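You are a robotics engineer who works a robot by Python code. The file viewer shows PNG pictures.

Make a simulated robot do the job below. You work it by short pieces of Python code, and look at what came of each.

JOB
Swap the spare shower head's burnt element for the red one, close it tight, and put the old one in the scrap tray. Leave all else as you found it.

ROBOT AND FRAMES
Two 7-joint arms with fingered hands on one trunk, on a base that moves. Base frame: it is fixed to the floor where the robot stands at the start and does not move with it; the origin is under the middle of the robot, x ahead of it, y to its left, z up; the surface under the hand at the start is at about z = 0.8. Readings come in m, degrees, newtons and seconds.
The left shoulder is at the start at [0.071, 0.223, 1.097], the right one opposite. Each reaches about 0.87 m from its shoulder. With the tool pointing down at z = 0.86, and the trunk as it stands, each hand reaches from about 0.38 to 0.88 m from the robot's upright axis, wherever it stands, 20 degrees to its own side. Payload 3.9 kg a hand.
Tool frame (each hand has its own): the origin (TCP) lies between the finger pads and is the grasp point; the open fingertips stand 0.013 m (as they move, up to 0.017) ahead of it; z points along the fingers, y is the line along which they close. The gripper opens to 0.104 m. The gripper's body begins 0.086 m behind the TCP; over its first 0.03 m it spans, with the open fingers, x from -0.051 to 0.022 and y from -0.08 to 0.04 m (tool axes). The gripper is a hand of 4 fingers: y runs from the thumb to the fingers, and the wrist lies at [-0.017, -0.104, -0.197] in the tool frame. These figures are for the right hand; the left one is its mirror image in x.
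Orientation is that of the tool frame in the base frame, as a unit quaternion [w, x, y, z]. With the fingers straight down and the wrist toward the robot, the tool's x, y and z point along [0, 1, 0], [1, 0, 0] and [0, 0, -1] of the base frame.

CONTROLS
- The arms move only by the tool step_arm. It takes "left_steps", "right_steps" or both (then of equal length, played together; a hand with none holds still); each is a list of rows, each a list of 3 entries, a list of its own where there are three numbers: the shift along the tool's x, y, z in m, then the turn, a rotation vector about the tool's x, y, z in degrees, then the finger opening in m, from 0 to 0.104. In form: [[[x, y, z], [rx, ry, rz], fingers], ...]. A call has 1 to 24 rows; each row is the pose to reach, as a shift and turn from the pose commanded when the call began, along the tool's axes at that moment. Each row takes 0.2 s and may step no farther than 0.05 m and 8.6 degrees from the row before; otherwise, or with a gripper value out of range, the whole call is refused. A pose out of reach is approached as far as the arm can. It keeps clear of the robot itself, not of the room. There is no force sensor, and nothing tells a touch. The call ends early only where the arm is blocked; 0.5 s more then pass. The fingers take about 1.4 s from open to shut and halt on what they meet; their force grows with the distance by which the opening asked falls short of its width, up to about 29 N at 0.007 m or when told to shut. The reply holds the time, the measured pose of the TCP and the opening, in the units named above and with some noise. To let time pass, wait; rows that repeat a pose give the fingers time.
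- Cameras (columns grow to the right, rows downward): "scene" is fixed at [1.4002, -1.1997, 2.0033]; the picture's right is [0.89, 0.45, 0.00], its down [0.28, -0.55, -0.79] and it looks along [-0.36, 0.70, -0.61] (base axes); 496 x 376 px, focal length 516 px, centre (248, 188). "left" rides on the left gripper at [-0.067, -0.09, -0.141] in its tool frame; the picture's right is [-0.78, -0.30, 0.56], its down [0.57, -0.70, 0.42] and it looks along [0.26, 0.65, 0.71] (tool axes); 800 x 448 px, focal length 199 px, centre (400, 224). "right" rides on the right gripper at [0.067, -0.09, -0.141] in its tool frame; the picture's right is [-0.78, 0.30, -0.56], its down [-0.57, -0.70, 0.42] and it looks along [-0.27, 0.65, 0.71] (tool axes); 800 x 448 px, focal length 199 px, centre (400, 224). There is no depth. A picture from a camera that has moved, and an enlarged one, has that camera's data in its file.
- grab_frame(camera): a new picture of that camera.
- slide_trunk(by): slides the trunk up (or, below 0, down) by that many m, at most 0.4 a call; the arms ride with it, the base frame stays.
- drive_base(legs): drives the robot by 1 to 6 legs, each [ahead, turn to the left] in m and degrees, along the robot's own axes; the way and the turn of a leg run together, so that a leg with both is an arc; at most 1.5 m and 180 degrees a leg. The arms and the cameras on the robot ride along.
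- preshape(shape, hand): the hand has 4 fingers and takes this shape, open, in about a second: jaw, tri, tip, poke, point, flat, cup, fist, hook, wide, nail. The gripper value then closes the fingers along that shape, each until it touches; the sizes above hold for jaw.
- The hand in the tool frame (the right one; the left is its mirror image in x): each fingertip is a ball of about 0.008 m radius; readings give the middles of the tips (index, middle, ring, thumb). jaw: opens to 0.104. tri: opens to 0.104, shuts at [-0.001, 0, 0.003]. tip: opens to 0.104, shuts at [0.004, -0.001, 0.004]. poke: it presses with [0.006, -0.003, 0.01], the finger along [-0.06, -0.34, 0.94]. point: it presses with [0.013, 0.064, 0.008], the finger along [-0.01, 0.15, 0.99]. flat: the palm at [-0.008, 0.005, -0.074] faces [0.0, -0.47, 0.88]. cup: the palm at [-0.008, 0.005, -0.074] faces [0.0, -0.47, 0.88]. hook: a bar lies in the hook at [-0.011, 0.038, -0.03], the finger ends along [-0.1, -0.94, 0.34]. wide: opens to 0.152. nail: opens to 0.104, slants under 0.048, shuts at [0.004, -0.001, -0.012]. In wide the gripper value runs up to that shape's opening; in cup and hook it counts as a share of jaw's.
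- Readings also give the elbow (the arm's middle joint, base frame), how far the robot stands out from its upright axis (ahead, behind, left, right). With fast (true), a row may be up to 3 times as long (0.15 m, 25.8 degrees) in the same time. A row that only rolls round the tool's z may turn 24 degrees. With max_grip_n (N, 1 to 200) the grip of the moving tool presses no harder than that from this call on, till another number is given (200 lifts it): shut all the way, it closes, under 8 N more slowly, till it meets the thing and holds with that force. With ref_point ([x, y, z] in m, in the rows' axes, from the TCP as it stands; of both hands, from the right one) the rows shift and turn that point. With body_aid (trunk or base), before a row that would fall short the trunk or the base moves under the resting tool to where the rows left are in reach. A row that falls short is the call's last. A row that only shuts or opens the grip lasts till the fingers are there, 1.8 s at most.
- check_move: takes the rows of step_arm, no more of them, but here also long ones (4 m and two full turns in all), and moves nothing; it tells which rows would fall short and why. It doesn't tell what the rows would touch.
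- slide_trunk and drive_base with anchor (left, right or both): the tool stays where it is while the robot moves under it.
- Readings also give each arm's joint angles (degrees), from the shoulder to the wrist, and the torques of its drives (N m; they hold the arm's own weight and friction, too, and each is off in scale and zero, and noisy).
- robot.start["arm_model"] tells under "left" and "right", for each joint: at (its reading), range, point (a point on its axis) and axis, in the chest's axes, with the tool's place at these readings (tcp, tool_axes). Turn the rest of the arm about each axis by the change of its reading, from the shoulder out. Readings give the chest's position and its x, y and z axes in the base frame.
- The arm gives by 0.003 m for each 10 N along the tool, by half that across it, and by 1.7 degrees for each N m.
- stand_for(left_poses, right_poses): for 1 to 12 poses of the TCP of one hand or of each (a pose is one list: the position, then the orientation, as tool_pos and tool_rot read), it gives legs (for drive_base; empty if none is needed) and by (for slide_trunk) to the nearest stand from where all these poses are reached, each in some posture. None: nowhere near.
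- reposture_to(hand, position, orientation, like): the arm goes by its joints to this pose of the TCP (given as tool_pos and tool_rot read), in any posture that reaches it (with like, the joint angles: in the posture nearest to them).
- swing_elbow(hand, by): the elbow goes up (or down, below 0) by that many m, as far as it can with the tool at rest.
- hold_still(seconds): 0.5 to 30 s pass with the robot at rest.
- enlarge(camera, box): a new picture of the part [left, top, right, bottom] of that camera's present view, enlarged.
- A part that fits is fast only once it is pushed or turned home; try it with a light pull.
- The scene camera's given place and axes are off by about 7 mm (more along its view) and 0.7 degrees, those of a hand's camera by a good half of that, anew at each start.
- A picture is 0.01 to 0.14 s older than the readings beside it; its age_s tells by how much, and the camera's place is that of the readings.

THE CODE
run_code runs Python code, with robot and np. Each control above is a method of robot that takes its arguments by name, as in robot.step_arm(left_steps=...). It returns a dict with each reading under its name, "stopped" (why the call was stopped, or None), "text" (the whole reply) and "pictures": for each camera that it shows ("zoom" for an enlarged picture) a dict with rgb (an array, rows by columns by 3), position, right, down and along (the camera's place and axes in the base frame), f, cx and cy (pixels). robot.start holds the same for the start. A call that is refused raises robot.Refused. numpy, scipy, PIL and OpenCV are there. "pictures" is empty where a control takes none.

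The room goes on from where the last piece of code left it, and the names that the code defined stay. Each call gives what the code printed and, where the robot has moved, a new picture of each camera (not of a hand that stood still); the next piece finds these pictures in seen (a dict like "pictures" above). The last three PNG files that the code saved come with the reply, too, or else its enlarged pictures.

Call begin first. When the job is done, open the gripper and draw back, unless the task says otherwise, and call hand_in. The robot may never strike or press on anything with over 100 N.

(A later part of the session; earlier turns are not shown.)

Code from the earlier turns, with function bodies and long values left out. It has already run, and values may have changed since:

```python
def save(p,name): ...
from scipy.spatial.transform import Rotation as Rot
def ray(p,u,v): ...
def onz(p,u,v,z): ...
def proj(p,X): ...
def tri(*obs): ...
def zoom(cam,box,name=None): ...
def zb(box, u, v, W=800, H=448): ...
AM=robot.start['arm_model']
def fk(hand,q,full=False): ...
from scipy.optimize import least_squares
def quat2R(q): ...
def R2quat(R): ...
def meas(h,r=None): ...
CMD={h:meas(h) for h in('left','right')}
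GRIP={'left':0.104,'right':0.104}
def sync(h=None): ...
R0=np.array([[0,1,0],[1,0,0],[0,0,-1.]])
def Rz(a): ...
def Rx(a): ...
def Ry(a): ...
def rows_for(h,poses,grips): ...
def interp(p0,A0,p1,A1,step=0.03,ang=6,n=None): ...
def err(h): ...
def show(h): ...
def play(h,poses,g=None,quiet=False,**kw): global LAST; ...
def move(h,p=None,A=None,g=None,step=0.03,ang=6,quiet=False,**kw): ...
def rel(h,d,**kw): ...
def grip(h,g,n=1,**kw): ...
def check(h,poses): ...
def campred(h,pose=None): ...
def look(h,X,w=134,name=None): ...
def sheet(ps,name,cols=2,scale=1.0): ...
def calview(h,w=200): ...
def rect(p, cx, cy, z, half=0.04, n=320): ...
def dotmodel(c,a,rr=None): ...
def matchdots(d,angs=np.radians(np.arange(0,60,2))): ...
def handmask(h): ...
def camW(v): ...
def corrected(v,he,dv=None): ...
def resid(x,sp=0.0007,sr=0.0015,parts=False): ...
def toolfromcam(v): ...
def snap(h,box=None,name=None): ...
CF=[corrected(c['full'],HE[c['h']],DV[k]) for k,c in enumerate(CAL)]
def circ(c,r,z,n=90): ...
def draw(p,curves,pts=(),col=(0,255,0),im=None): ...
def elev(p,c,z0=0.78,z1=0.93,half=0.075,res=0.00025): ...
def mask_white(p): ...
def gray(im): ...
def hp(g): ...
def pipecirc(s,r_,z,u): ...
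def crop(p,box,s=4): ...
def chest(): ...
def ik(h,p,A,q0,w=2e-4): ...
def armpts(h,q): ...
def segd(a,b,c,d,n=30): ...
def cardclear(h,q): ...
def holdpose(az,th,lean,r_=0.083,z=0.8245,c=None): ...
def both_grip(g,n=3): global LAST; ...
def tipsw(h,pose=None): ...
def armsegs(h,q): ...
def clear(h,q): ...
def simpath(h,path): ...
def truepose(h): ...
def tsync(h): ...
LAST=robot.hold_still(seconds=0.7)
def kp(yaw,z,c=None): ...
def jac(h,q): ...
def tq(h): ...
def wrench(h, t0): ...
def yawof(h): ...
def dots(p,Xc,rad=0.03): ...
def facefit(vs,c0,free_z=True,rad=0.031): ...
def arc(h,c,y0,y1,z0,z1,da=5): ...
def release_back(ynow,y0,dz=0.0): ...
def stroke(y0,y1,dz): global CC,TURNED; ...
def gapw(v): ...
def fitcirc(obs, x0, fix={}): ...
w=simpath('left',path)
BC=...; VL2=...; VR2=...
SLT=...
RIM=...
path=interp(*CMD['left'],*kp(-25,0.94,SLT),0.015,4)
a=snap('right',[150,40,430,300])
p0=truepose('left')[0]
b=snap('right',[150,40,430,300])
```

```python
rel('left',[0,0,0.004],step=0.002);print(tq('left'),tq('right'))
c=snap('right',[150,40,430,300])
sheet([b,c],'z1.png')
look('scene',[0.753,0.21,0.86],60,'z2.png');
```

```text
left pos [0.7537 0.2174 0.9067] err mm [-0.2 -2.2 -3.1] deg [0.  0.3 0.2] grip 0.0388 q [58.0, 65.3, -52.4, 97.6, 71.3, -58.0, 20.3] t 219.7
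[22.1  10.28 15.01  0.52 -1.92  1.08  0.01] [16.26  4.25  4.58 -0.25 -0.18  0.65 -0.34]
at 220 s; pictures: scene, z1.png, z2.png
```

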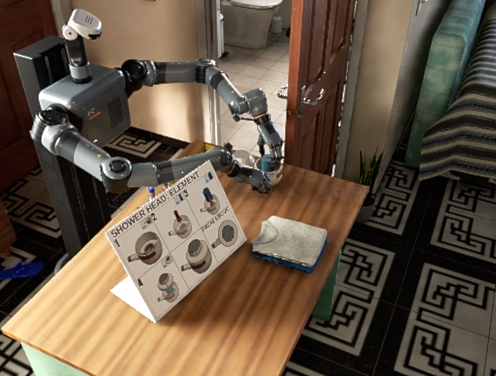

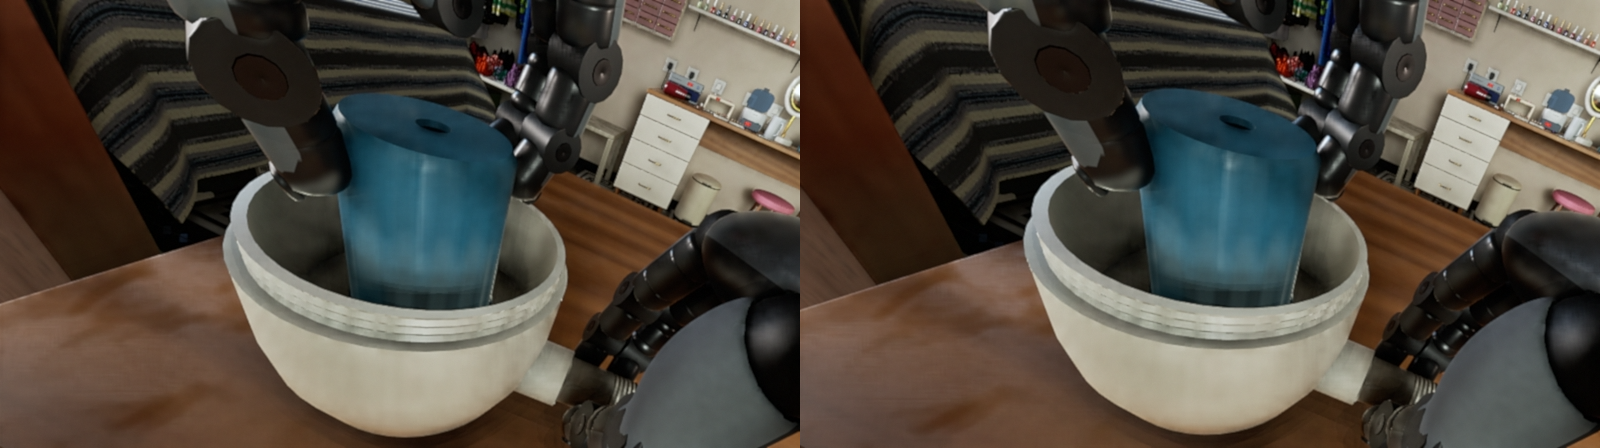

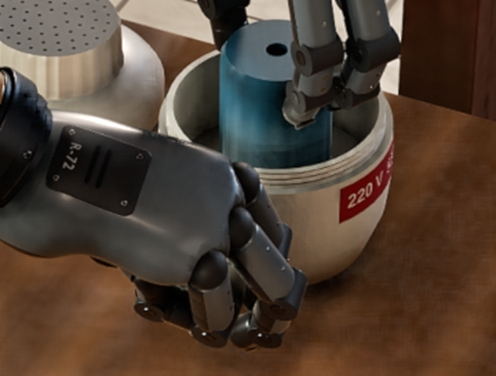

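```python
rel('left',[0,0,-0.009],step=0.003);print(tq('left'),tq('right'))
ims=[snap('right',[150,40,430,300])]
p0,A0=CMD['left']
for a in (4,8,12):
    move('left',p0,Rz(a)@A0,ang=2,quiet=True);print(a,'yaw %.1f'%yawof('left'),tq('left')[4:],tq('right')[4:],LAST['left_grip_width'])
ims.append(snap('right',[150,40,430,300]))
sheet(ims,'z1.png')
```

```text
left pos [0.7545 0.219  0.8988] err mm [ 0.6 -0.6 -2. ] deg [0.1 0.  0.2] grip 0.0389 q [57.2, 65.2, -52.6, 97.7, 70.6, -57.2, 20.5] t 220.8
[19.05  8.66 12.96  1.63 -1.4   1.01  0.11] [18.33  3.23  6.55  0.8   0.02 -0.29 -0.12]
4 yaw -21.2 [-1.66  0.95  0.11] [ 0.38 -0.24 -0.19] 0.0385
8 yaw -17.6 [-1.77  0.96  0.22] [ 0.38 -0.12 -0.16] 0.038
12 yaw -13.8 [-2.11  0.64  0.33] [ 0.47  0.27 -0.11] 0.0383
at 224 s; pictures: scene, left, z1.png
```

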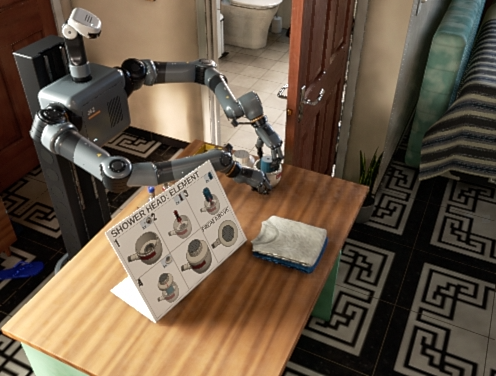

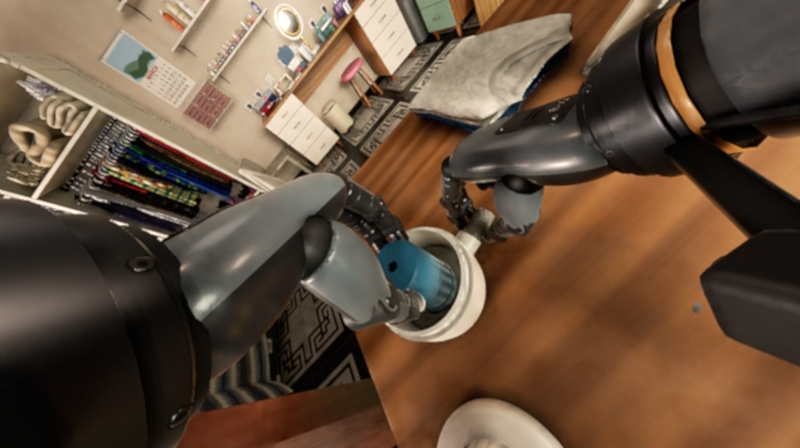

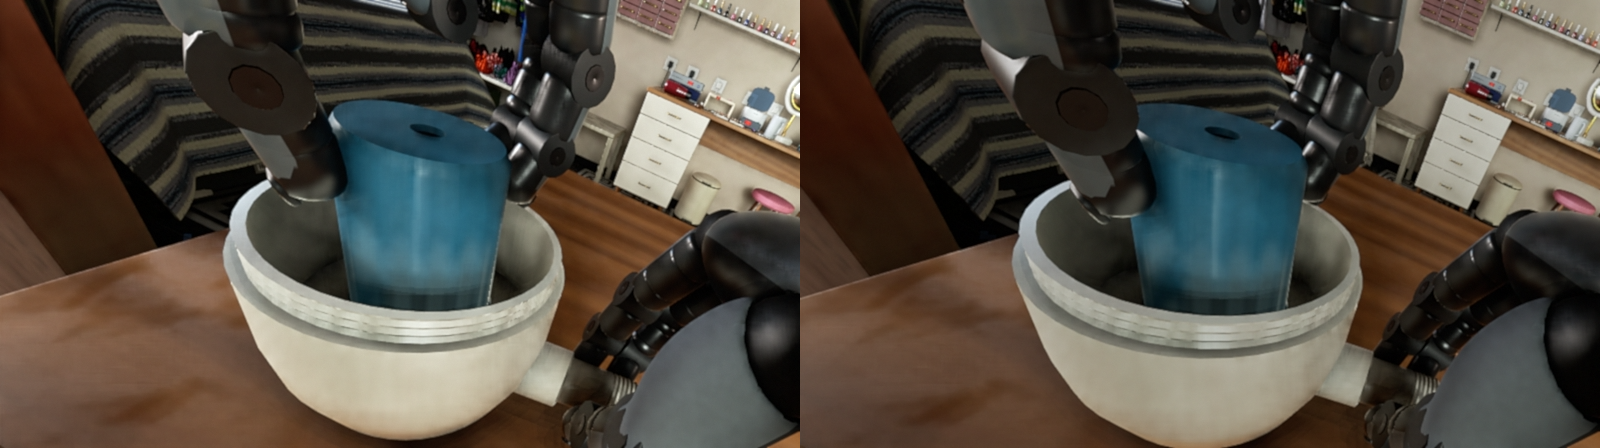

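```python
move('left',p0+[0,0,-0.002],A0,ang=3)
grip('left',0.07,3)
rel('left',[0,0,0.04],step=0.01)
tsync('left');move('left',[0.745,0.27,1.0],Rz(-25)@R0,step=0.02)
play('right',[CMD['right']]*5,[0.016,0.02,0.026,0.034,0.042])
tsync('right')
VL2=look('left',BC,170,'z1.png');VR2=snap('right',[150,80,430,300],'z2.png')
def widepose(c,psi=95,th=25,z=0.86,back=0.003):
    # approach azimuth psi, tilt th below the horizontal
    A=Rz(psi-90)@Rx(90-th)@R0
    return np.r_[c[:2],z]-A[:,2]*np.array([1,1,0])*back,A
for psi in (95,80,70):
    WP,WA=widepose(BC,psi)
    q,e=ik('right',WP,WA,LAST['right_joint angles']);print(psi,q.round(0),e,clear('right',q),armpts('right',q)[0][3:6])
    q,e=ik('right',WP-WA[:,2]*0.07,WA,LAST['right_joint angles']);print('  pre',q.round(0),e,clear('right',q))
```

```text
left pos [0.7535 0.2198 0.8982] err mm [-0.4  0.2 -0.6] deg [0.1 0.6 0.3] grip 0.0383 q [57.3, 64.8, -53.0, 97.2, 70.6, -57.2, 20.5] t 224.9
left pos [0.7531 0.2197 0.8984] err mm [-0.8  0.1 -0.4] deg [0.3 0.6 0.3] grip 0.0722 q [57.3, 64.8, -53.0, 97.2, 70.5, -57.3, 20.7] t 226.6
left pos [0.7525 0.2194 0.9377] err mm [-1.4 -0.2 -1.1] deg [0.3 0.6 0.3] grip 0.0722 q [60.3, 65.7, -50.8, 97.6, 73.5, -61.4, 20.1] t 228.0
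left pos [0.7443 0.2695 1.0014] err mm [-0.7 -0.5  1.4] deg [-0.2  0.  -0.2] grip 0.0722 q [61.8, 72.2, -44.7, 96.3, 83.1, -66.2, 12.3] t 229.4
right pos [0.7654 0.1386 0.825 ] err mm [-0.9 -0.5 -1.2] deg [ 0.   0.2 -0.1] grip 0.0404 q [70.5, 21.1, -63.9, 62.4, -139.3, 42.8, -114.8] t 231.5
95 [  50.    2.  -32.   45.  -97.   26. -164.] 0.0004695032899537832 {'card': 0.09, 'door': 0.221, 'elems': 0.001} [[ 0.3897 -0.1804  0.9328]
 [ 0.4871 -0.1348  0.8979]
 [ 0.6645  0.0238  0.9279]]
  pre [  48.   13.  -32.   56.  -97.   32. -157.] 0.00032432681579319124 {'card': 0.032, 'door': 0.284, 'elems': 0.056}
80 [  53.   11.  -44.   61. -147.   23.  -93.] 0.00012686321920021414 {'card': 0.126, 'door': 0.22, 'elems': 0.034} [[ 0.4029 -0.2168  0.946 ]
 [ 0.4953 -0.1537  0.9297]
 [ 0.6167  0.0532  0.9278]]
  pre [  49.   23.  -44.   76. -142.   28.  -94.] 0.00010933689522151648 {'card': 0.093, 'door': 0.283, 'elems': 0.074}
70 [ 107.    6. -120.   67. -164.   34.   23.] 0.00548107089488156 {'card': 0.121, 'door': 0.217, 'elems': 0.122} [[ 0.4376 -0.1196  1.1671]
 [ 0.5022 -0.0428  1.115 ]
 [ 0.5897  0.0797  0.9284]]
  pre [  57.   28.  -55.   86. -164.   39.  -56.] 0.04516332439275965 {'card': 0.121, 'door': 0.278, 'elems': 0.08}
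at 232 s; pictures: scene, right, left, z1.png, z2.png
```

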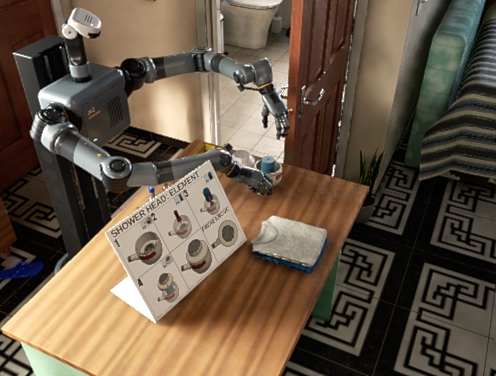

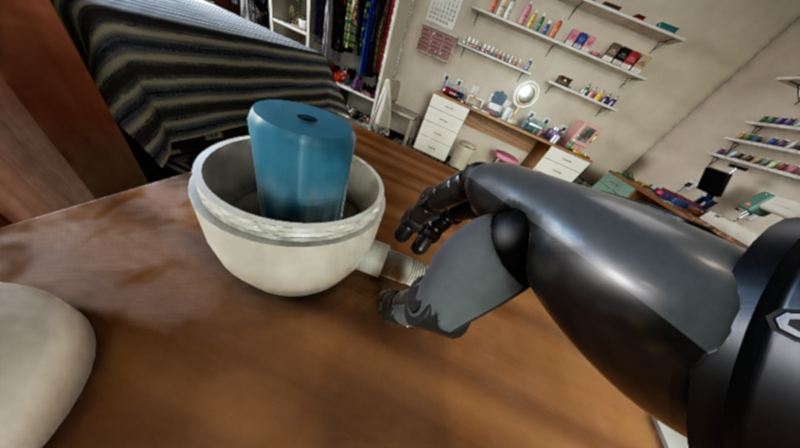

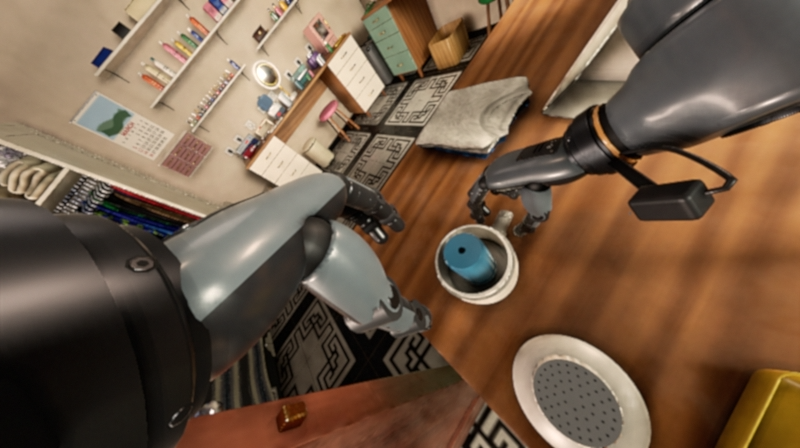

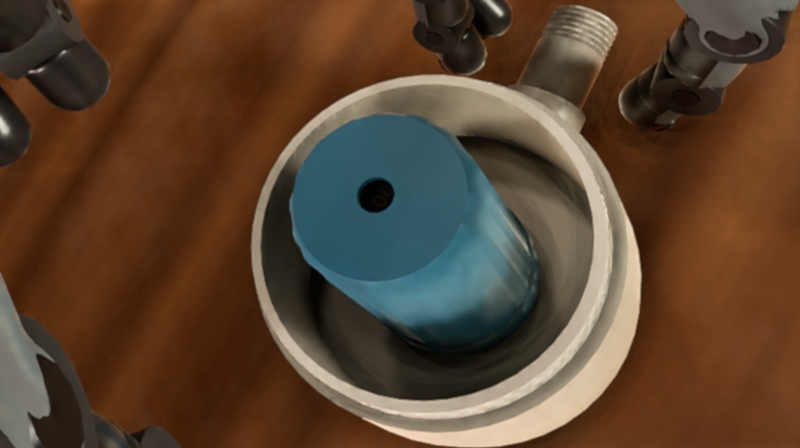

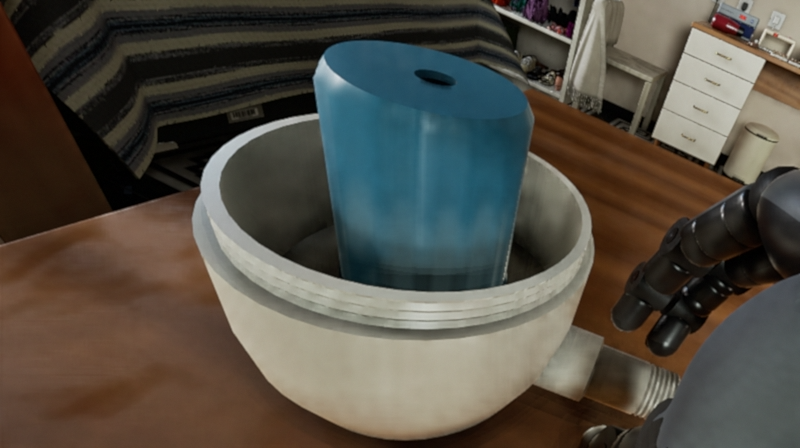

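```python
print('hole',tri((VL2,376,195),(VR2,433,77)))
def ik_el(h,p,A,q0,ez,dtr=0.0):
    cp,cA=chest();cp=cp+[0,0,dtr];pl=cA.T@(np.array(p)-cp);Al=cA.T@A;rg=np.array(AM[h]['range']);q0=np.clip(np.array(q0,float),rg[:,0]+.01,rg[:,1]-.01)
    def f(q):
        P,B,pts=fk(h,q,True);return np.r_[(P-pl)*10,Rot.from_matrix(B@Al.T).as_rotvec()*2,(pts[3][2]+cp[2]-ez)*3]
    s=least_squares(f,q0,bounds=(rg[:,0],rg[:,1]));return s.x,np.linalg.norm(s.fun)
for psi,th in ((90,25),(85,25),(85,30),(90,30)):
    WP,WA=widepose(BC,psi,th)
    for ez in (0.96,1.0,1.04,1.08):
        q,e=ik_el('right',WP,WA,LAST['right_joint angles'],ez);print(psi,th,ez,q.round(0),'%.3f'%e,clear('right',q))
```

```text
hole (array([0.7523, 0.2206, 0.9072]), array([0.0009, 0.0009]))
90 25 0.96 [  57.   12.  -54.   50.  -92.   14. -143.] 0.000 {'card': 0.099, 'door': 0.222, 'elems': 0.044}
90 25 1.0 [  66.   18.  -80.   54.  -41.   -0. -168.] 0.004 {'card': 0.092, 'door': 0.222, 'elems': 0.07}
90 25 1.04 [  73.   20.  -86.   53.  -73.   -0. -127.] 0.074 {'card': 0.086, 'door': 0.221, 'elems': 0.104}
90 25 1.08 [  84.   19.  -93.   54. -135.   -0.  -53.] 0.016 {'card': 0.061, 'door': 0.222, 'elems': 0.141}
85 25 0.96 [  56.   13.  -50.   55. -124.   17. -112.] 0.000 {'card': 0.11, 'door': 0.221, 'elems': 0.048}
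85 25 1.0 [  65.   17.  -64.   56. -126.   12.  -93.] 0.000 {'card': 0.099, 'door': 0.221, 'elems': 0.084}
85 25 1.04 [  74.   20.  -76.   58. -138.   10.  -66.] 0.000 {'card': 0.079, 'door': 0.221, 'elems': 0.115}
85 25 1.08 [  83.   20.  -88.   62. -161.   12.  -29.] 0.000 {'card': 0.07, 'door': 0.221, 'elems': 0.132}
85 30 0.96 [  56.   11.  -46.   57. -131.   24. -110.] 0.000 {'card': 0.107, 'door': 0.218, 'elems': 0.047}
85 30 1.0 [  65.   17.  -61.   57. -128.   19.  -96.] 0.000 {'card': 0.095, 'door': 0.218, 'elems': 0.085}
85 30 1.04 [  74.   19.  -75.   57. -128.   15.  -80.] 0.000 {'card': 0.077, 'door': 0.218, 'elems': 0.116}
85 30 1.08 [  83.   20.  -87.   58. -136.   12.  -57.] 0.000 {'card': 0.065, 'door': 0.218, 'elems': 0.139}
90 30 0.96 [  56.   10.  -47.   51. -111.   22. -132.] 0.000 {'card': 0.095, 'door': 0.219, 'elems': 0.045}
90 30 1.0 [  65.   16.  -66.   51.  -97.   14. -126.] 0.000 {'card': 0.085, 'door': 0.219, 'elems': 0.082}
90 30 1.04 [  75.   19.  -86.   52.  -71.    4. -131.] 0.000 {'card': 0.076, 'door': 0.219, 'elems': 0.111}
90 30 1.08 [  83.   19.  -98.   53.  -81.   -0. -108.] 0.047 {'card': 0.061, 'door': 0.219, 'elems': 0.139}
at 232 s; pictures: none, as the robot has not moved
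```

```python
BC=np.array([0.7523,0.2206,0.877])
WP,WA=widepose(BC,82,28,0.86,0.002)
pre=WP-WA[:,2]*0.085+[0,0,-0.005]
tsync('right')
p1=(CMD['right'][0]+[-0.005,-0.005,0.035],CMD['right'][1])
pathA=interp(*CMD['right'],*p1,0.012,4)
pathB=interp(*p1,pre,WA,0.012,4)
print(pre,len(pathA),len(pathB))
simpath('right',pathA);simpath('right',pathA+pathB)
print(check('right',pathA+pathB+[(WP,WA)]))
```

```text
[0.7416 0.1445 0.8949] 3 12
right min clearance {'card': 0.056, 'door': 0.263, 'elems': 0.131} ik err 0.000 end q [  72.   24.  -63.   67. -137.   47. -115.]
right min clearance {'card': 0.056, 'door': 0.263, 'elems': 0.1} ik err 0.000 end q [  54.   28.  -49.   76. -134.   27.  -95.]
every row is in reach
right fingertips at the last pose, as now bent (base frame): [[0.78, 0.224, 0.866], [0.779, 0.214, 0.848], [0.736, 0.16, 0.858], [0.722, 0.227, 0.858]]
at 232 s; pictures: scene
```

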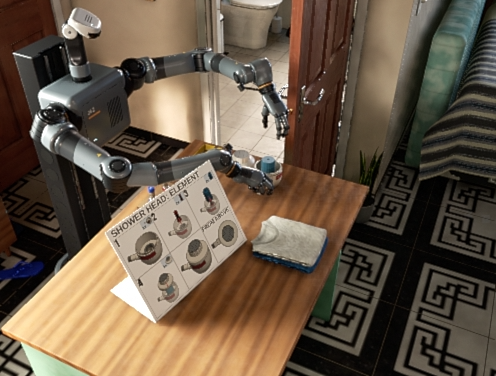

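```python
ok=play('right',pathA) and play('right',pathB[:6])
print(clear('right',LAST['right_joint angles']),LAST['right_elbow'])
if ok: ok=play('right',pathB[6:])
print(clear('right',LAST['right_joint angles']),LAST['right_elbow'])
if ok:
    LAST=robot.preshape(shape='wide',hand='right');GRIP['right']=0.152
    print(LAST['right_grip_width'],LAST['right_fingertips'])
    grip('right',0.135,3);print(LAST['right_fingertips'])
    look('scene',[0.7,0.15,0.9],110,'z1.png');look('left',[0.75,0.17,0.88],260,'z2.png')
```

```text
right pos [0.7589 0.134  0.8625] err mm [-1.5  0.2  1.9] deg [ 0.1 -0.   0. ] grip 0.0402 q [72.5, 24.8, -62.8, 67.8, -137.0, 46.8, -114.5] t 232.7
right pos [0.7514 0.1408 0.8765] err mm [ 0.4  1.6 -1.3] deg [ 0.  -0.1 -0.3] grip 0.0402 q [63.6, 27.7, -56.0, 72.9, -135.4, 37.6, -104.2] t 234.9
{'card': 0.063, 'door': 0.28, 'elems': 0.128} [0.4337, -0.2827, 1.013]
right pos [0.7408 0.1452 0.8939] err mm [-0.8  0.7 -1. ] deg [-0.1  0.2 -0. ] grip 0.0402 q [54.3, 27.9, -49.6, 76.4, -134.9, 27.5, -93.8] t 236.5
{'card': 0.077, 'door': 0.291, 'elems': 0.1} [0.4104, -0.2955, 0.9749]
0.1438 [[0.0148, 0.0805, -0.0138], [-0.0115, 0.0841, -0.0119], [-0.0373, 0.0792, -0.014], [0.0001, -0.0818, -0.0123]]
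right pos [0.741  0.1452 0.8935] err mm [-0.6  0.7 -1.4] deg [-0.3 -0.  -0.1] grip 0.1345 q [54.3, 27.9, -49.6, 76.4, -134.9, 27.5, -93.8] t 239.0
[[0.014, 0.0736, -0.0076], [-0.0108, 0.0762, -0.0062], [-0.0368, 0.075, -0.0105], [-0.0005, -0.0762, -0.0061]]
at 239 s; pictures: scene, right, z1.png, z2.png
```

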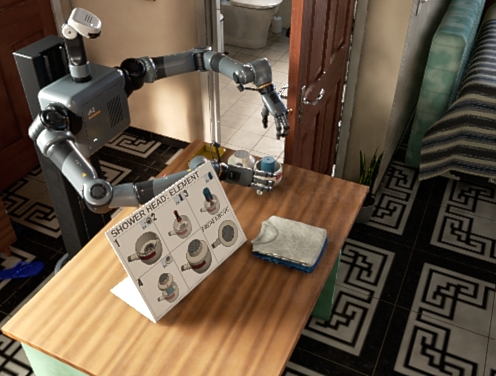

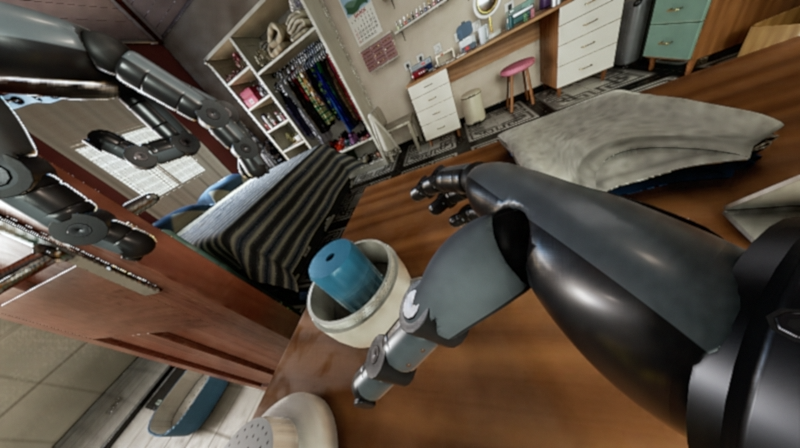

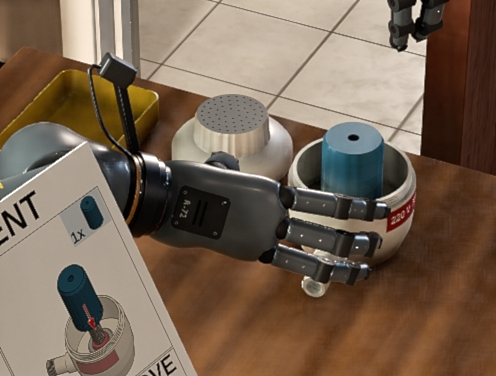

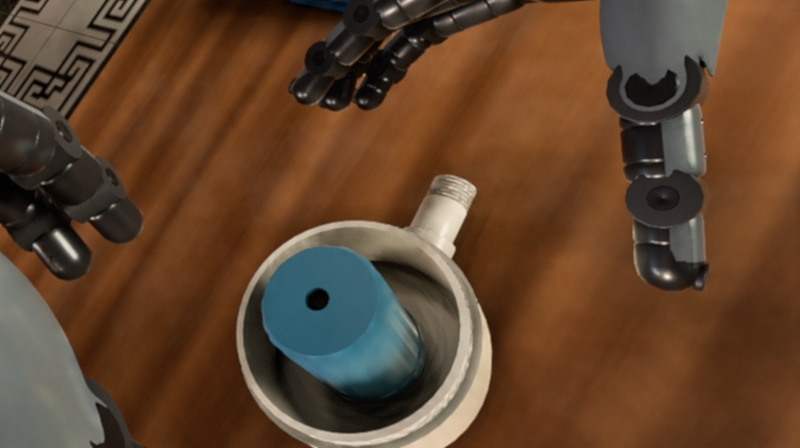

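```python
LAST=robot.swing_elbow(hand='right',by=0.03);print(LAST['stopped'],LAST['right_elbow'],LAST['right_joint angles'],clear('right',LAST['right_joint angles']))
tsync('right')
path=interp(*CMD['right'],WP,WA,0.01,3)
w=simpath('right',path)
if min(w.values())>0.04:
    ok=play('right',path[:5]);print(clear('right',LAST['right_joint angles']),LAST['right_elbow'])
    tsync('right')
    if ok and min(clear('right',LAST['right_joint angles']).values())>0.05:
        move('right',WP,WA,step=0.008);print(clear('right',LAST['right_joint angles']),LAST['right_elbow'])
    print(truepose('right')[0]-WP)
    look('scene',[0.73,0.18,0.87],80,'z1.png');look('left',[0.75,0.2,0.87],220,'z2.png')
```

```text
None [0.4189, -0.3057, 1.0007] [60.4, 31.7, -57.4, 77.2, -135.3, 25.0, -84.0] {'card': 0.076, 'door': 0.291, 'elems': 0.113}
right min clearance {'card': 0.078, 'door': 0.218, 'elems': 0.076} ik err 0.000 end q [  64.   16.  -59.   60. -141.   21.  -83.]
right pos [0.7469 0.1863 0.8741] err mm [-0.4  0.4 -1.1] deg [-0.   0.1  0. ] grip 0.134 q [61.6, 23.3, -57.9, 68.7, -139.4, 23.6, -83.1] t 241.4
{'card': 0.094, 'door': 0.251, 'elems': 0.095} [0.4244, -0.2633, 0.9915]
right pos [0.752  0.2181 0.8615] err mm [-0.1 -0.8  1.5] deg [ 0.  0. -0.] grip 0.134 q [63.4, 16.7, -58.4, 60.8, -141.2, 21.8, -82.9] t 243.0
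{'card': 0.105, 'door': 0.219, 'elems': 0.077} [0.4278, -0.229, 0.9895]
[ 0.0001 -0.0009  0.0022]
at 243 s; pictures: scene, right, z1.png, z2.png
```

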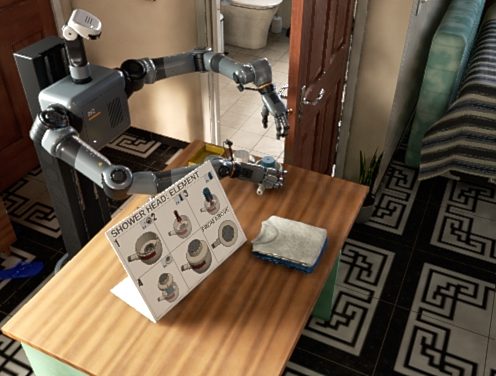

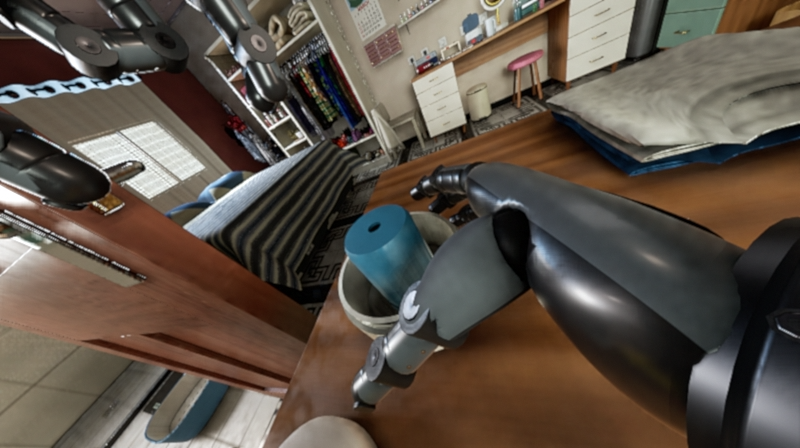

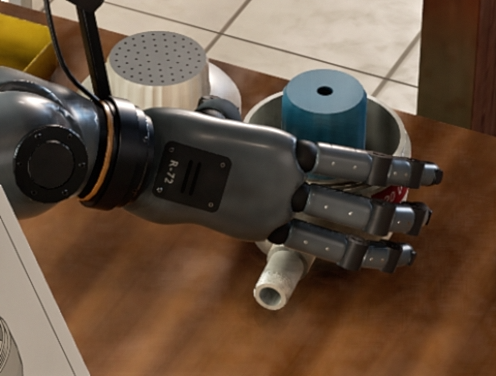

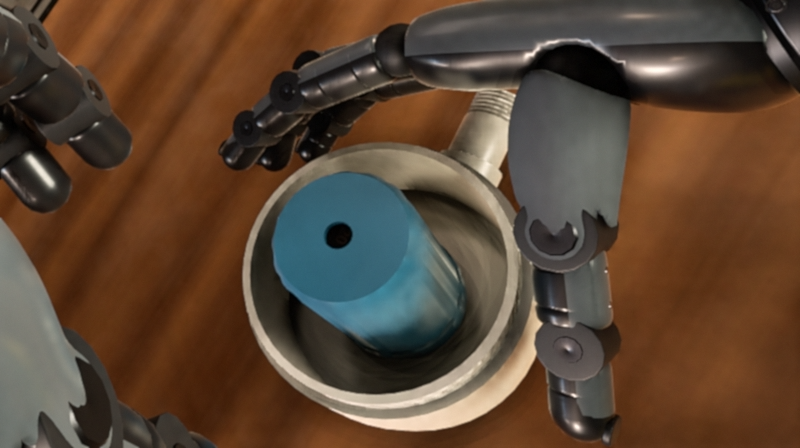

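```python
rel('right',[0,0.0005,-0.0045])
play('right',[CMD['right']]*8,[0.128,0.122,0.117,0.112,0.108,0.104,0.10,0.095],max_grip_n=200)
print(LAST['right_fingertips'])
grip('right',0.0,2);print(LAST['right_fingertips'],tipsw('right',truepose('right')))
look('scene',[0.73,0.18,0.87],80,'z1.png');VL2=look('left',[0.75,0.2,0.87],220,'z2.png');VR2=look('right',BC,220,'z3.png')
```

```text
right pos [0.7518 0.2184 0.857 ] err mm [-0.3 -1.   1.5] deg [-0.   0.1  0. ] grip 0.134 q [63.1, 16.3, -58.5, 60.3, -141.6, 21.3, -82.8] t 243.7
right pos [0.7514 0.2166 0.8596] err mm [-0.7 -2.8  4.1] deg [ 0.3 -0.4 -0.2] grip 0.1036 q [62.7, 16.4, -58.0, 60.7, -142.6, 21.3, -82.4] t 247.6
[[0.012, 0.0599, 0.0021], [-0.0114, 0.0583, 0.0037], [-0.0336, 0.0555, 0.0013], [-0.0015, -0.0605, 0.0007]]
right pos [0.7509 0.218  0.858 ] err mm [-1.2 -1.4  2.5] deg [ 0.2 -0.3 -0.1] grip 0.0967 q [62.7, 16.4, -58.1, 60.8, -142.6, 21.5, -82.4] t 248.1
[[0.0119, 0.0584, 0.0036], [-0.0114, 0.0596, 0.0028], [-0.0341, 0.0545, -0.0007], [-0.0005, -0.0554, 0.0022]] [[0.8103 0.2175 0.8687]
 [0.8099 0.2059 0.8484]
 [0.803  0.1931 0.8299]
 [0.6967 0.2266 0.8577]]
at 248 s; pictures: scene, right, z1.png, z2.png, z3.png
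```

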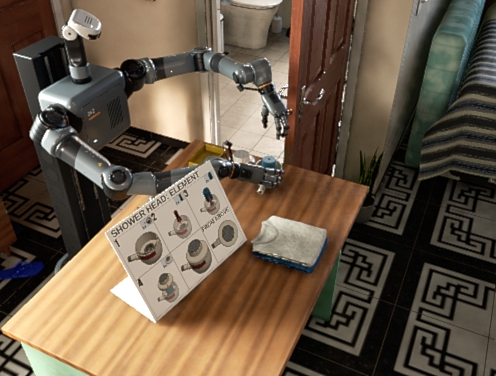

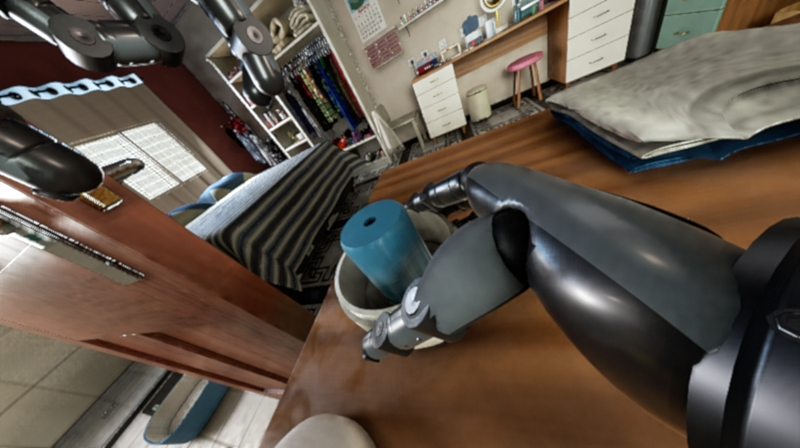

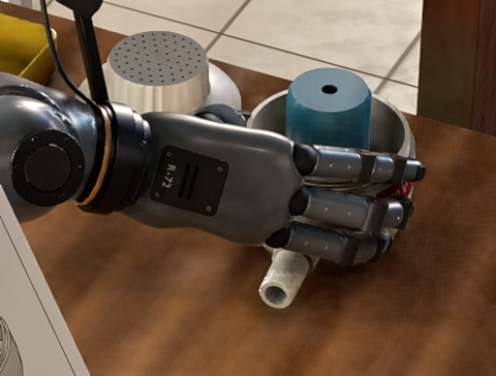

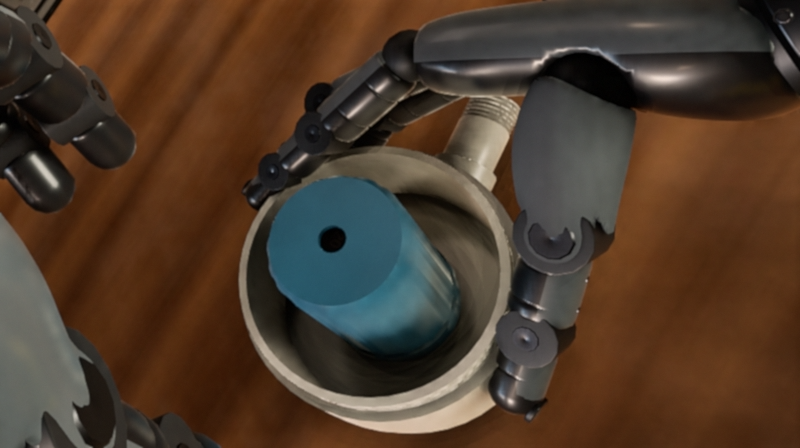

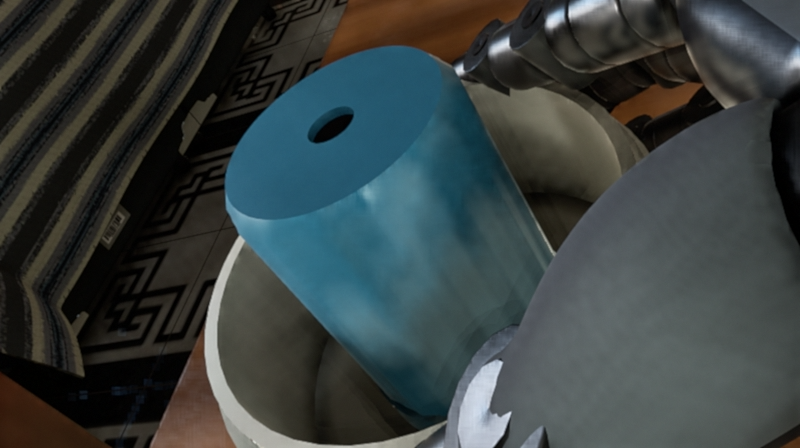

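```python
SL,e=tri((VL2,332,239),(VR2,331,125));print(SL,e)
tsync('left')
path=interp(*CMD['left'],*kp(-20,0.96,SL),0.015,4);path+=interp(*path[-1],*kp(-20,0.925,SL),0.01,4)
simpath('left',path);print(check('left',path+[kp(-20,0.898,SL)]))
play('left',path,0.061)
tsync('left');print(CMD['left'][0]-SL)
look('scene',[0.72,0.18,0.93],100,'z1.png');look('right',SL,330,'z2.png');
```

```text
[0.7543 0.2211 0.9077] [0.0001 0.0001]
left min clearance {'card': 0.261, 'door': 0.079, 'elems': 0.359} ik err 0.000 end q [ 60.  66. -53.  99.  70. -60.  27.]
every row is in reach
left fingertips at the last pose, as now bent (base frame): [[0.791, 0.197, 0.894], [0.799, 0.217, 0.894], [0.758, 0.253, 0.952], [0.713, 0.237, 0.895]]
left pos [0.754  0.2214 0.925 ] err mm [-0.3  0.3  0. ] deg [-0.1  0.1  0.2] grip 0.0628 q [60.7, 66.7, -53.7, 98.7, 70.0, -59.9, 27.2] t 250.4
[-0.0002  0.0002  0.0169]
at 250 s; pictures: scene, left, z1.png, z2.png
```

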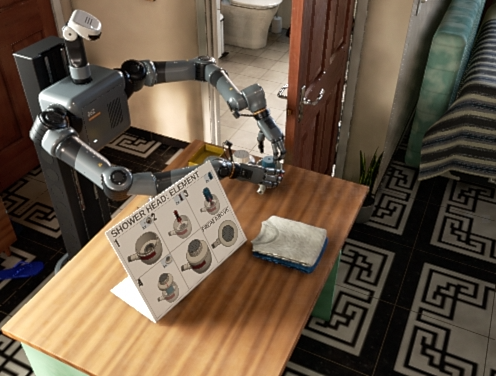

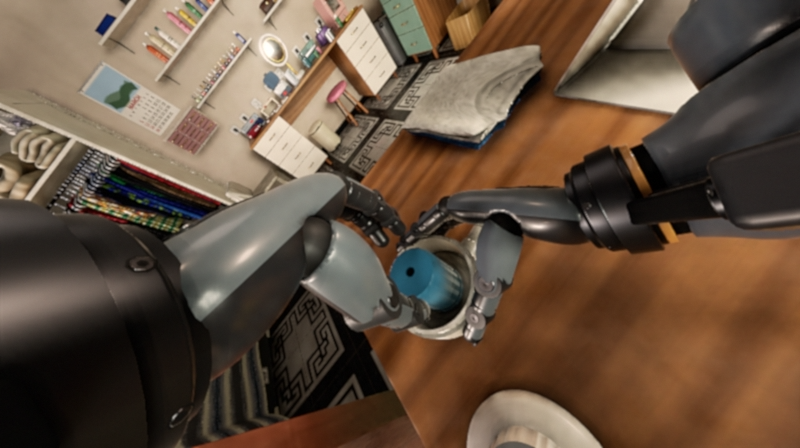

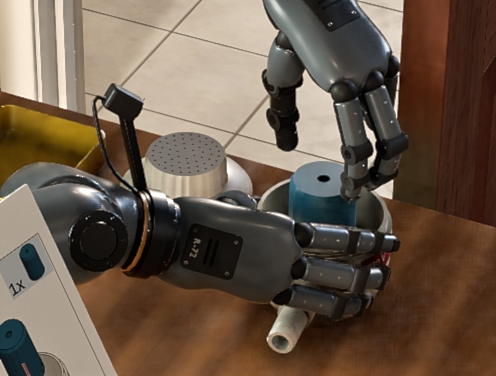

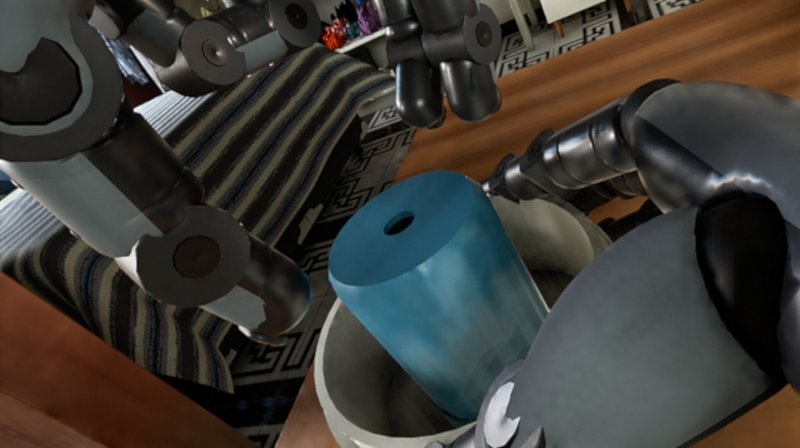

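```python
move('left',*kp(-20,0.899,SL),step=0.007)
grip('left',0.0,2,max_grip_n=200)
print(LAST['left_fingertips'])
TL0=tq('left');TR0=tq('right');z0=meas('left')[0][2]
BOXR=[290,160,480,360]
ims=[snap('right',BOXR)];SLEEVE_R0=ims[0]
for i in range(4):
    rel('left',[0,0,0.004],step=0.002,quiet=True)
    print(i,'dz',((meas('left')[0][2]-z0)*1000).round(1),'err',err('left')[0].round(1),'F',wrench('left',TL0)[:3].round(1),wrench('right',TR0)[:3].round(1),(tq('left')-TL0)[:4].round(1),LAST['left_grip_width'],meas('right')[0])
    if i in(1,3): ims.append(snap('right',BOXR))
sheet(ims,'z1.png')
```

```text
left pos [0.754  0.2218 0.899 ] err mm [-0.3  0.7  0. ] deg [-0.1 -0.1 -0.2] grip 0.0621 q [58.4, 65.9, -54.5, 98.3, 68.1, -57.4, 26.9] t 252.4
left pos [0.7541 0.2215 0.8987] err mm [-0.2  0.4 -0.3] deg [ 0.   0.  -0.2] grip 0.038 q [58.4, 65.8, -54.6, 98.2, 68.1, -57.5, 27.1] t 254.9
[[-0.0092, 0.0272, 0.004], [0.0106, 0.0264, 0.0045], [0.0296, -0.0048, -0.0645], [0.0004, -0.0315, 0.003]]
0 dz 1.6 err [ 0.1  1.4 -2.7] F [ 3.  -1.6  6.6] [ 6.3  2.2 -2.1] [3.9 0.1 3.  0.3] 0.0374 [0.7518 0.2192 0.8593]
1 dz 8.9 err [-0.5 -0.3  0.6] F [ 1.5 -2.  -1.1] [-0.3 -0.5 -0.1] [-0.5 -1.2 -0.3  0.3] 0.0369 [0.7503 0.2183 0.8582]
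2 dz 12.4 err [ 0.4 -0.8  0.1] F [ 2.  -1.3 -0.8] [-2.6 -1.4  0.8] [-0.3 -0.8 -0.3  0. ] 0.0368 [0.7504 0.218  0.8583]
3 dz 16.4 err [-0.4  0.2  0.1] F [ 0.5 -0.9 -1.3] [ 0.6  0.5 -0.4] [-0.4 -0.7 -0.5  0.2] 0.0368 [0.7505 0.2179 0.8582]
at 260 s; pictures: scene, left, z1.png
```

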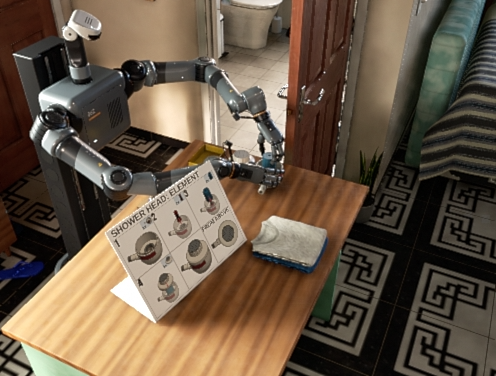

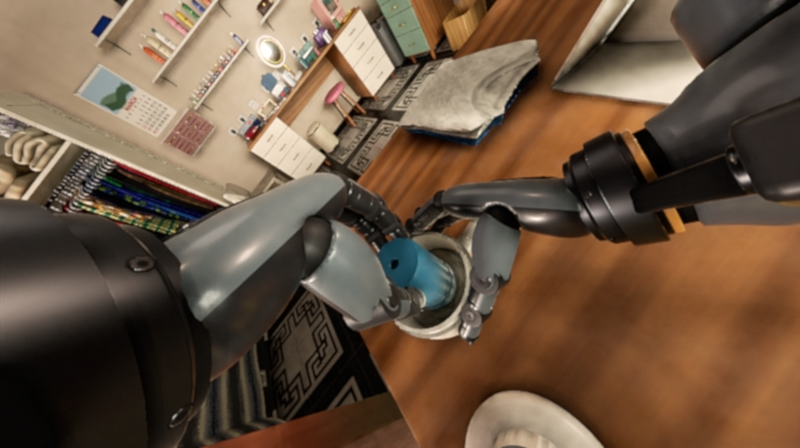

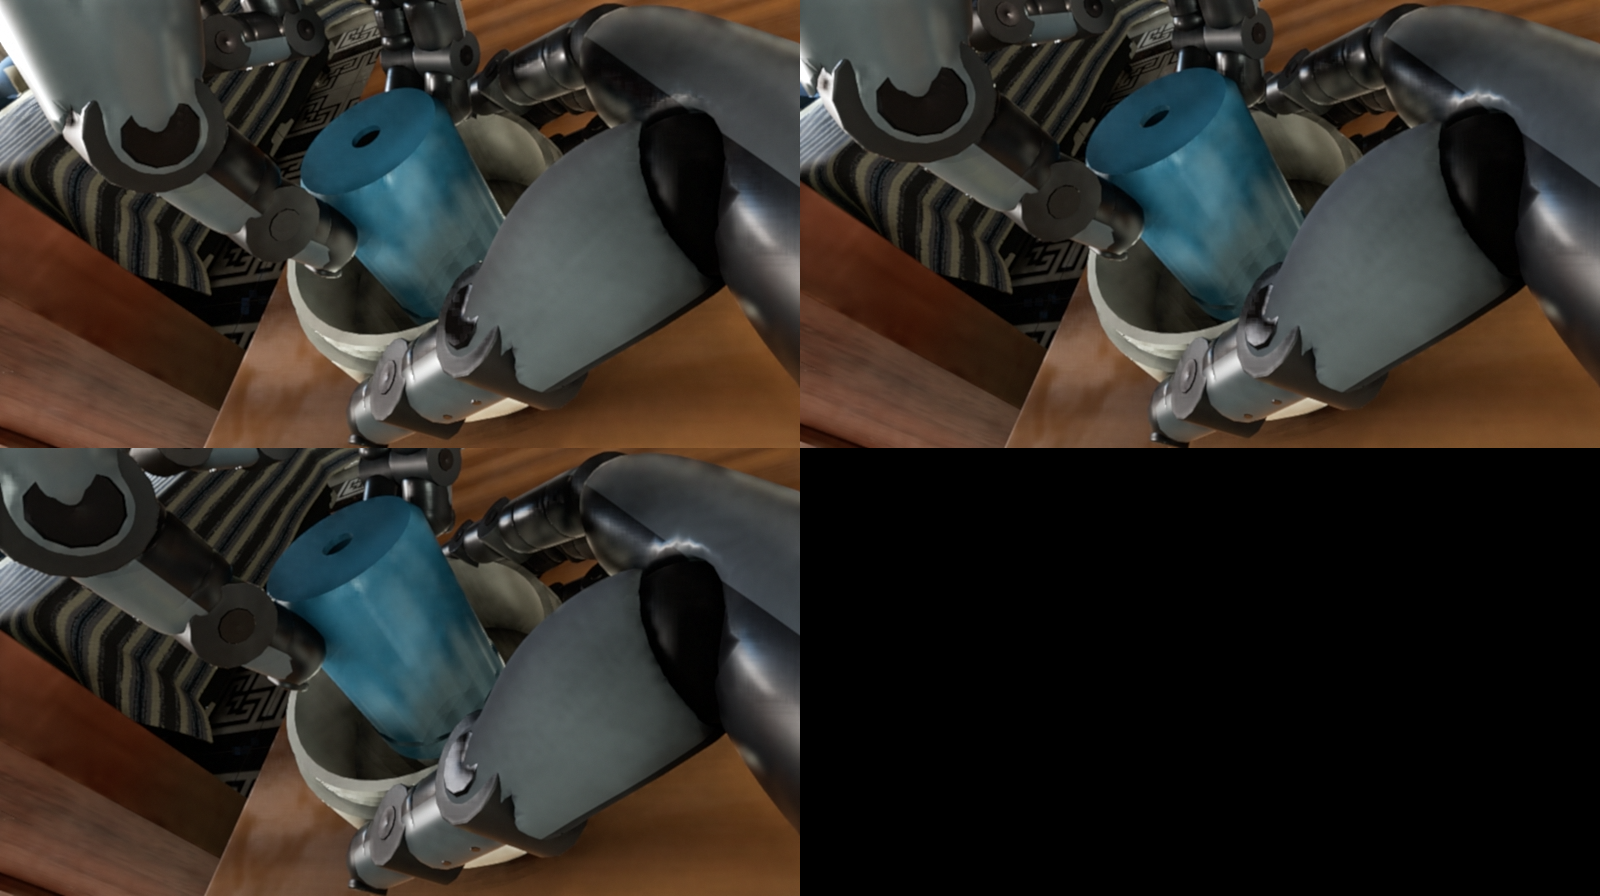

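```python
rel('left',[0,0,0.08],step=0.006)
tsync('left');print(CMD['left'][0])
VR2=snap('right',[240,40,480,360],'z1.png');VL2=look('left',[0.754,0.221,0.9],170,'z2.png')
look('scene',[0.75,0.21,0.92],70,'z3.png');
```

```text
left pos [0.753  0.2203 0.9951] err mm [-1.3 -0.8  0.1] deg [-0.2  0.  -0.2] grip 0.0365 q [65.9, 67.4, -49.9, 97.6, 75.3, -66.8, 24.7] t 263.3
[0.7534 0.2215 0.9943]
at 263 s; pictures: scene, left, z1.png, z2.png, z3.png
```

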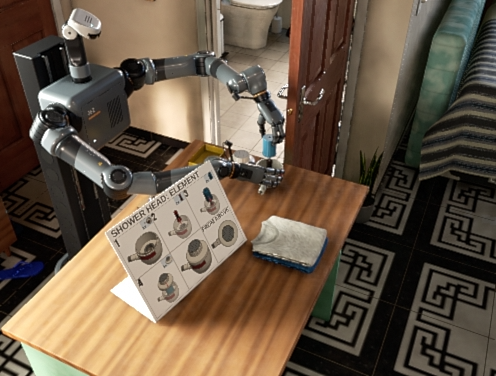

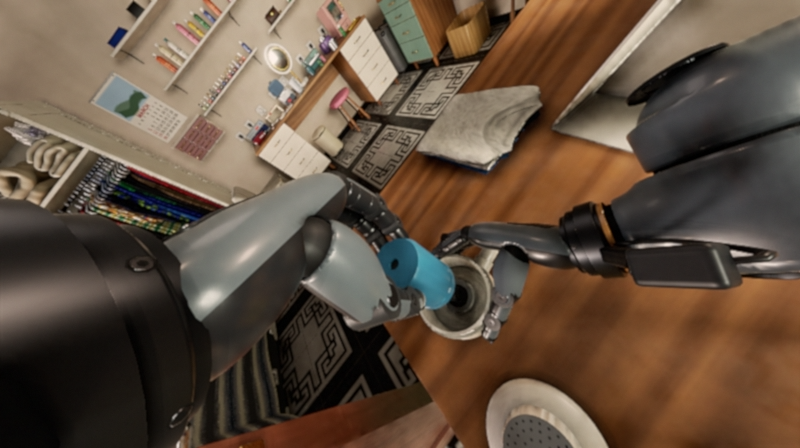

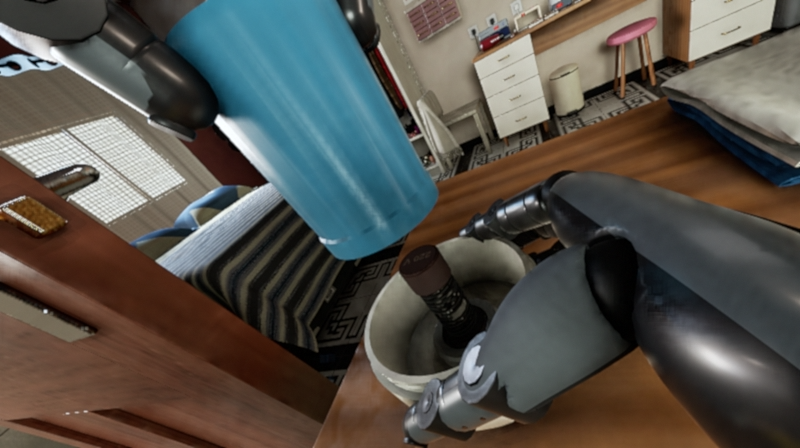

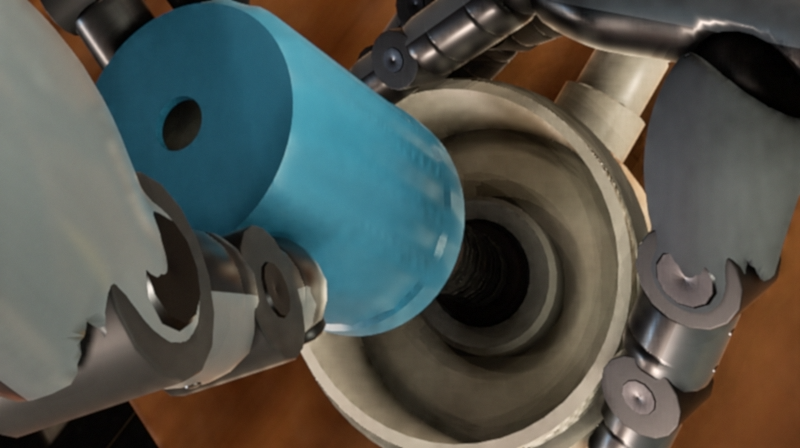

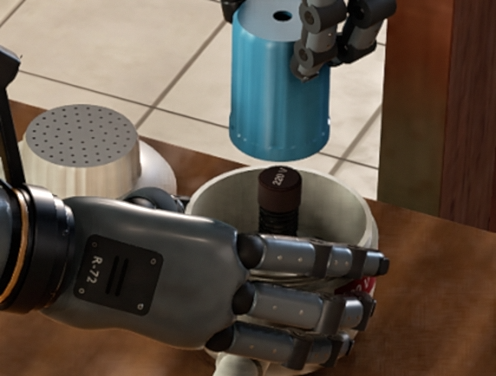

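```python
pl,Al=CMD['left']
top=fitcirc([(VL2,[(100,80),(140,25),(205,2),(260,20),(292,90),(280,175),(240,228)])],[pl[0],pl[1],pl[2]+0.009,0.0229],{3:0.0229})
bot=fitcirc([(VR2,[(322,243),(345,259),(390,243),(425,216),(438,196)]),(VL2,[(465,215),(452,272),(415,316),(370,335),(335,333)])],[pl[0],pl[1],0.933,0.025],{3:0.025})
print(top-np.r_[pl,0],bot-np.r_[pl,0])
SLEN=top[2]-bot[2];print(SLEN)
SPARK=np.array([0.85,0.288])
zt=0.8+(pl[2]-bot[2])
path=interp(*CMD['left'],np.r_[SPARK,0.995],Rz(-2)@R0,0.015,4);path+=interp(*path[-1],np.r_[SPARK,zt+0.02],Rz(-2)@R0,0.012,4)
w=simpath('left',path);print(check('left',path+[(np.r_[SPARK,zt-0.003],Rz(-2)@R0)]))
```

```text
circle [0.7518 0.2225 1.0034 0.0229] rms 1.45
circle [0.751  0.2233 0.9319 0.025 ] rms 3.19
[-0.0015  0.001   0.0092  0.0229] [-0.0024  0.0019 -0.0624  0.025 ]
0.07152123098279384
left min clearance {'card': 0.272, 'door': 0.06, 'elems': 0.356} ik err 0.000 end q [ 66.  52. -59.  67.  63. -56.  30.]
every row is in reach
left fingertips at the last pose, as now bent (base frame): [[0.878, 0.279, 0.857], [0.878, 0.299, 0.857], [0.848, 0.319, 0.925], [0.82, 0.29, 0.858]]
at 263 s; pictures: scene
```

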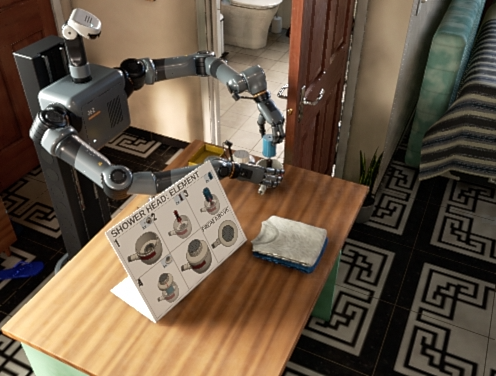

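```python
lat=tri((CF[2],305,386),(CF[4],305,335),(CF[12],236,128),(CF[9],317,32));print('latch',lat)
if lat[0][1]>0.405:
    play('left',path);print(clear('left',LAST['left_joint angles']))
    tsync('left');T0=tq('left')
    move('left',np.r_[SPARK,zt+0.004],step=0.005);T0=tq('left')
    for i in range(4):
        rel('left',[0,0,-0.002],quiet=True);F=wrench('left',T0);print(meas('left')[0],err('left')[0].round(1),F[:3].round(1),(tq('left')-T0)[:4].round(1))
        if F[2]<-2.5: break
    look('scene',np.r_[SPARK,0.85],70,'z1.png');
```

```text
latch (array([0.7442, 0.4192, 1.0039]), array([0.0009, 0.0006, 0.0006, 0.002 ]))
left pos [0.8516 0.2899 0.8836] err mm [1.6 1.9 1.2] deg [-0.2  0.  -0.1] grip 0.0364 q [66.6, 52.3, -59.9, 67.1, 64.3, -55.8, 30.0] t 267.4
{'card': 0.347, 'door': 0.059, 'elems': 0.357}
left pos [0.8503 0.2862 0.8655] err mm [ 0.3 -1.8 -0.9] deg [ 0.  -0.2 -0.1] grip 0.0364 q [65.0, 51.7, -60.3, 67.1, 63.0, -54.2, 30.9] t 268.7
[0.8504 0.2867 0.8652] [ 0.4 -1.3  0.8] [-1.7 -0.  -1.8] [-1.3 -0.2 -0.5 -0.1]
[0.85   0.2882 0.8651] [0.  0.2 2.7] [ 1.  -0.7 -4.3] [-2.5 -1.2 -1.8 -0.2]
at 270 s; pictures: scene, left, z1.png
```

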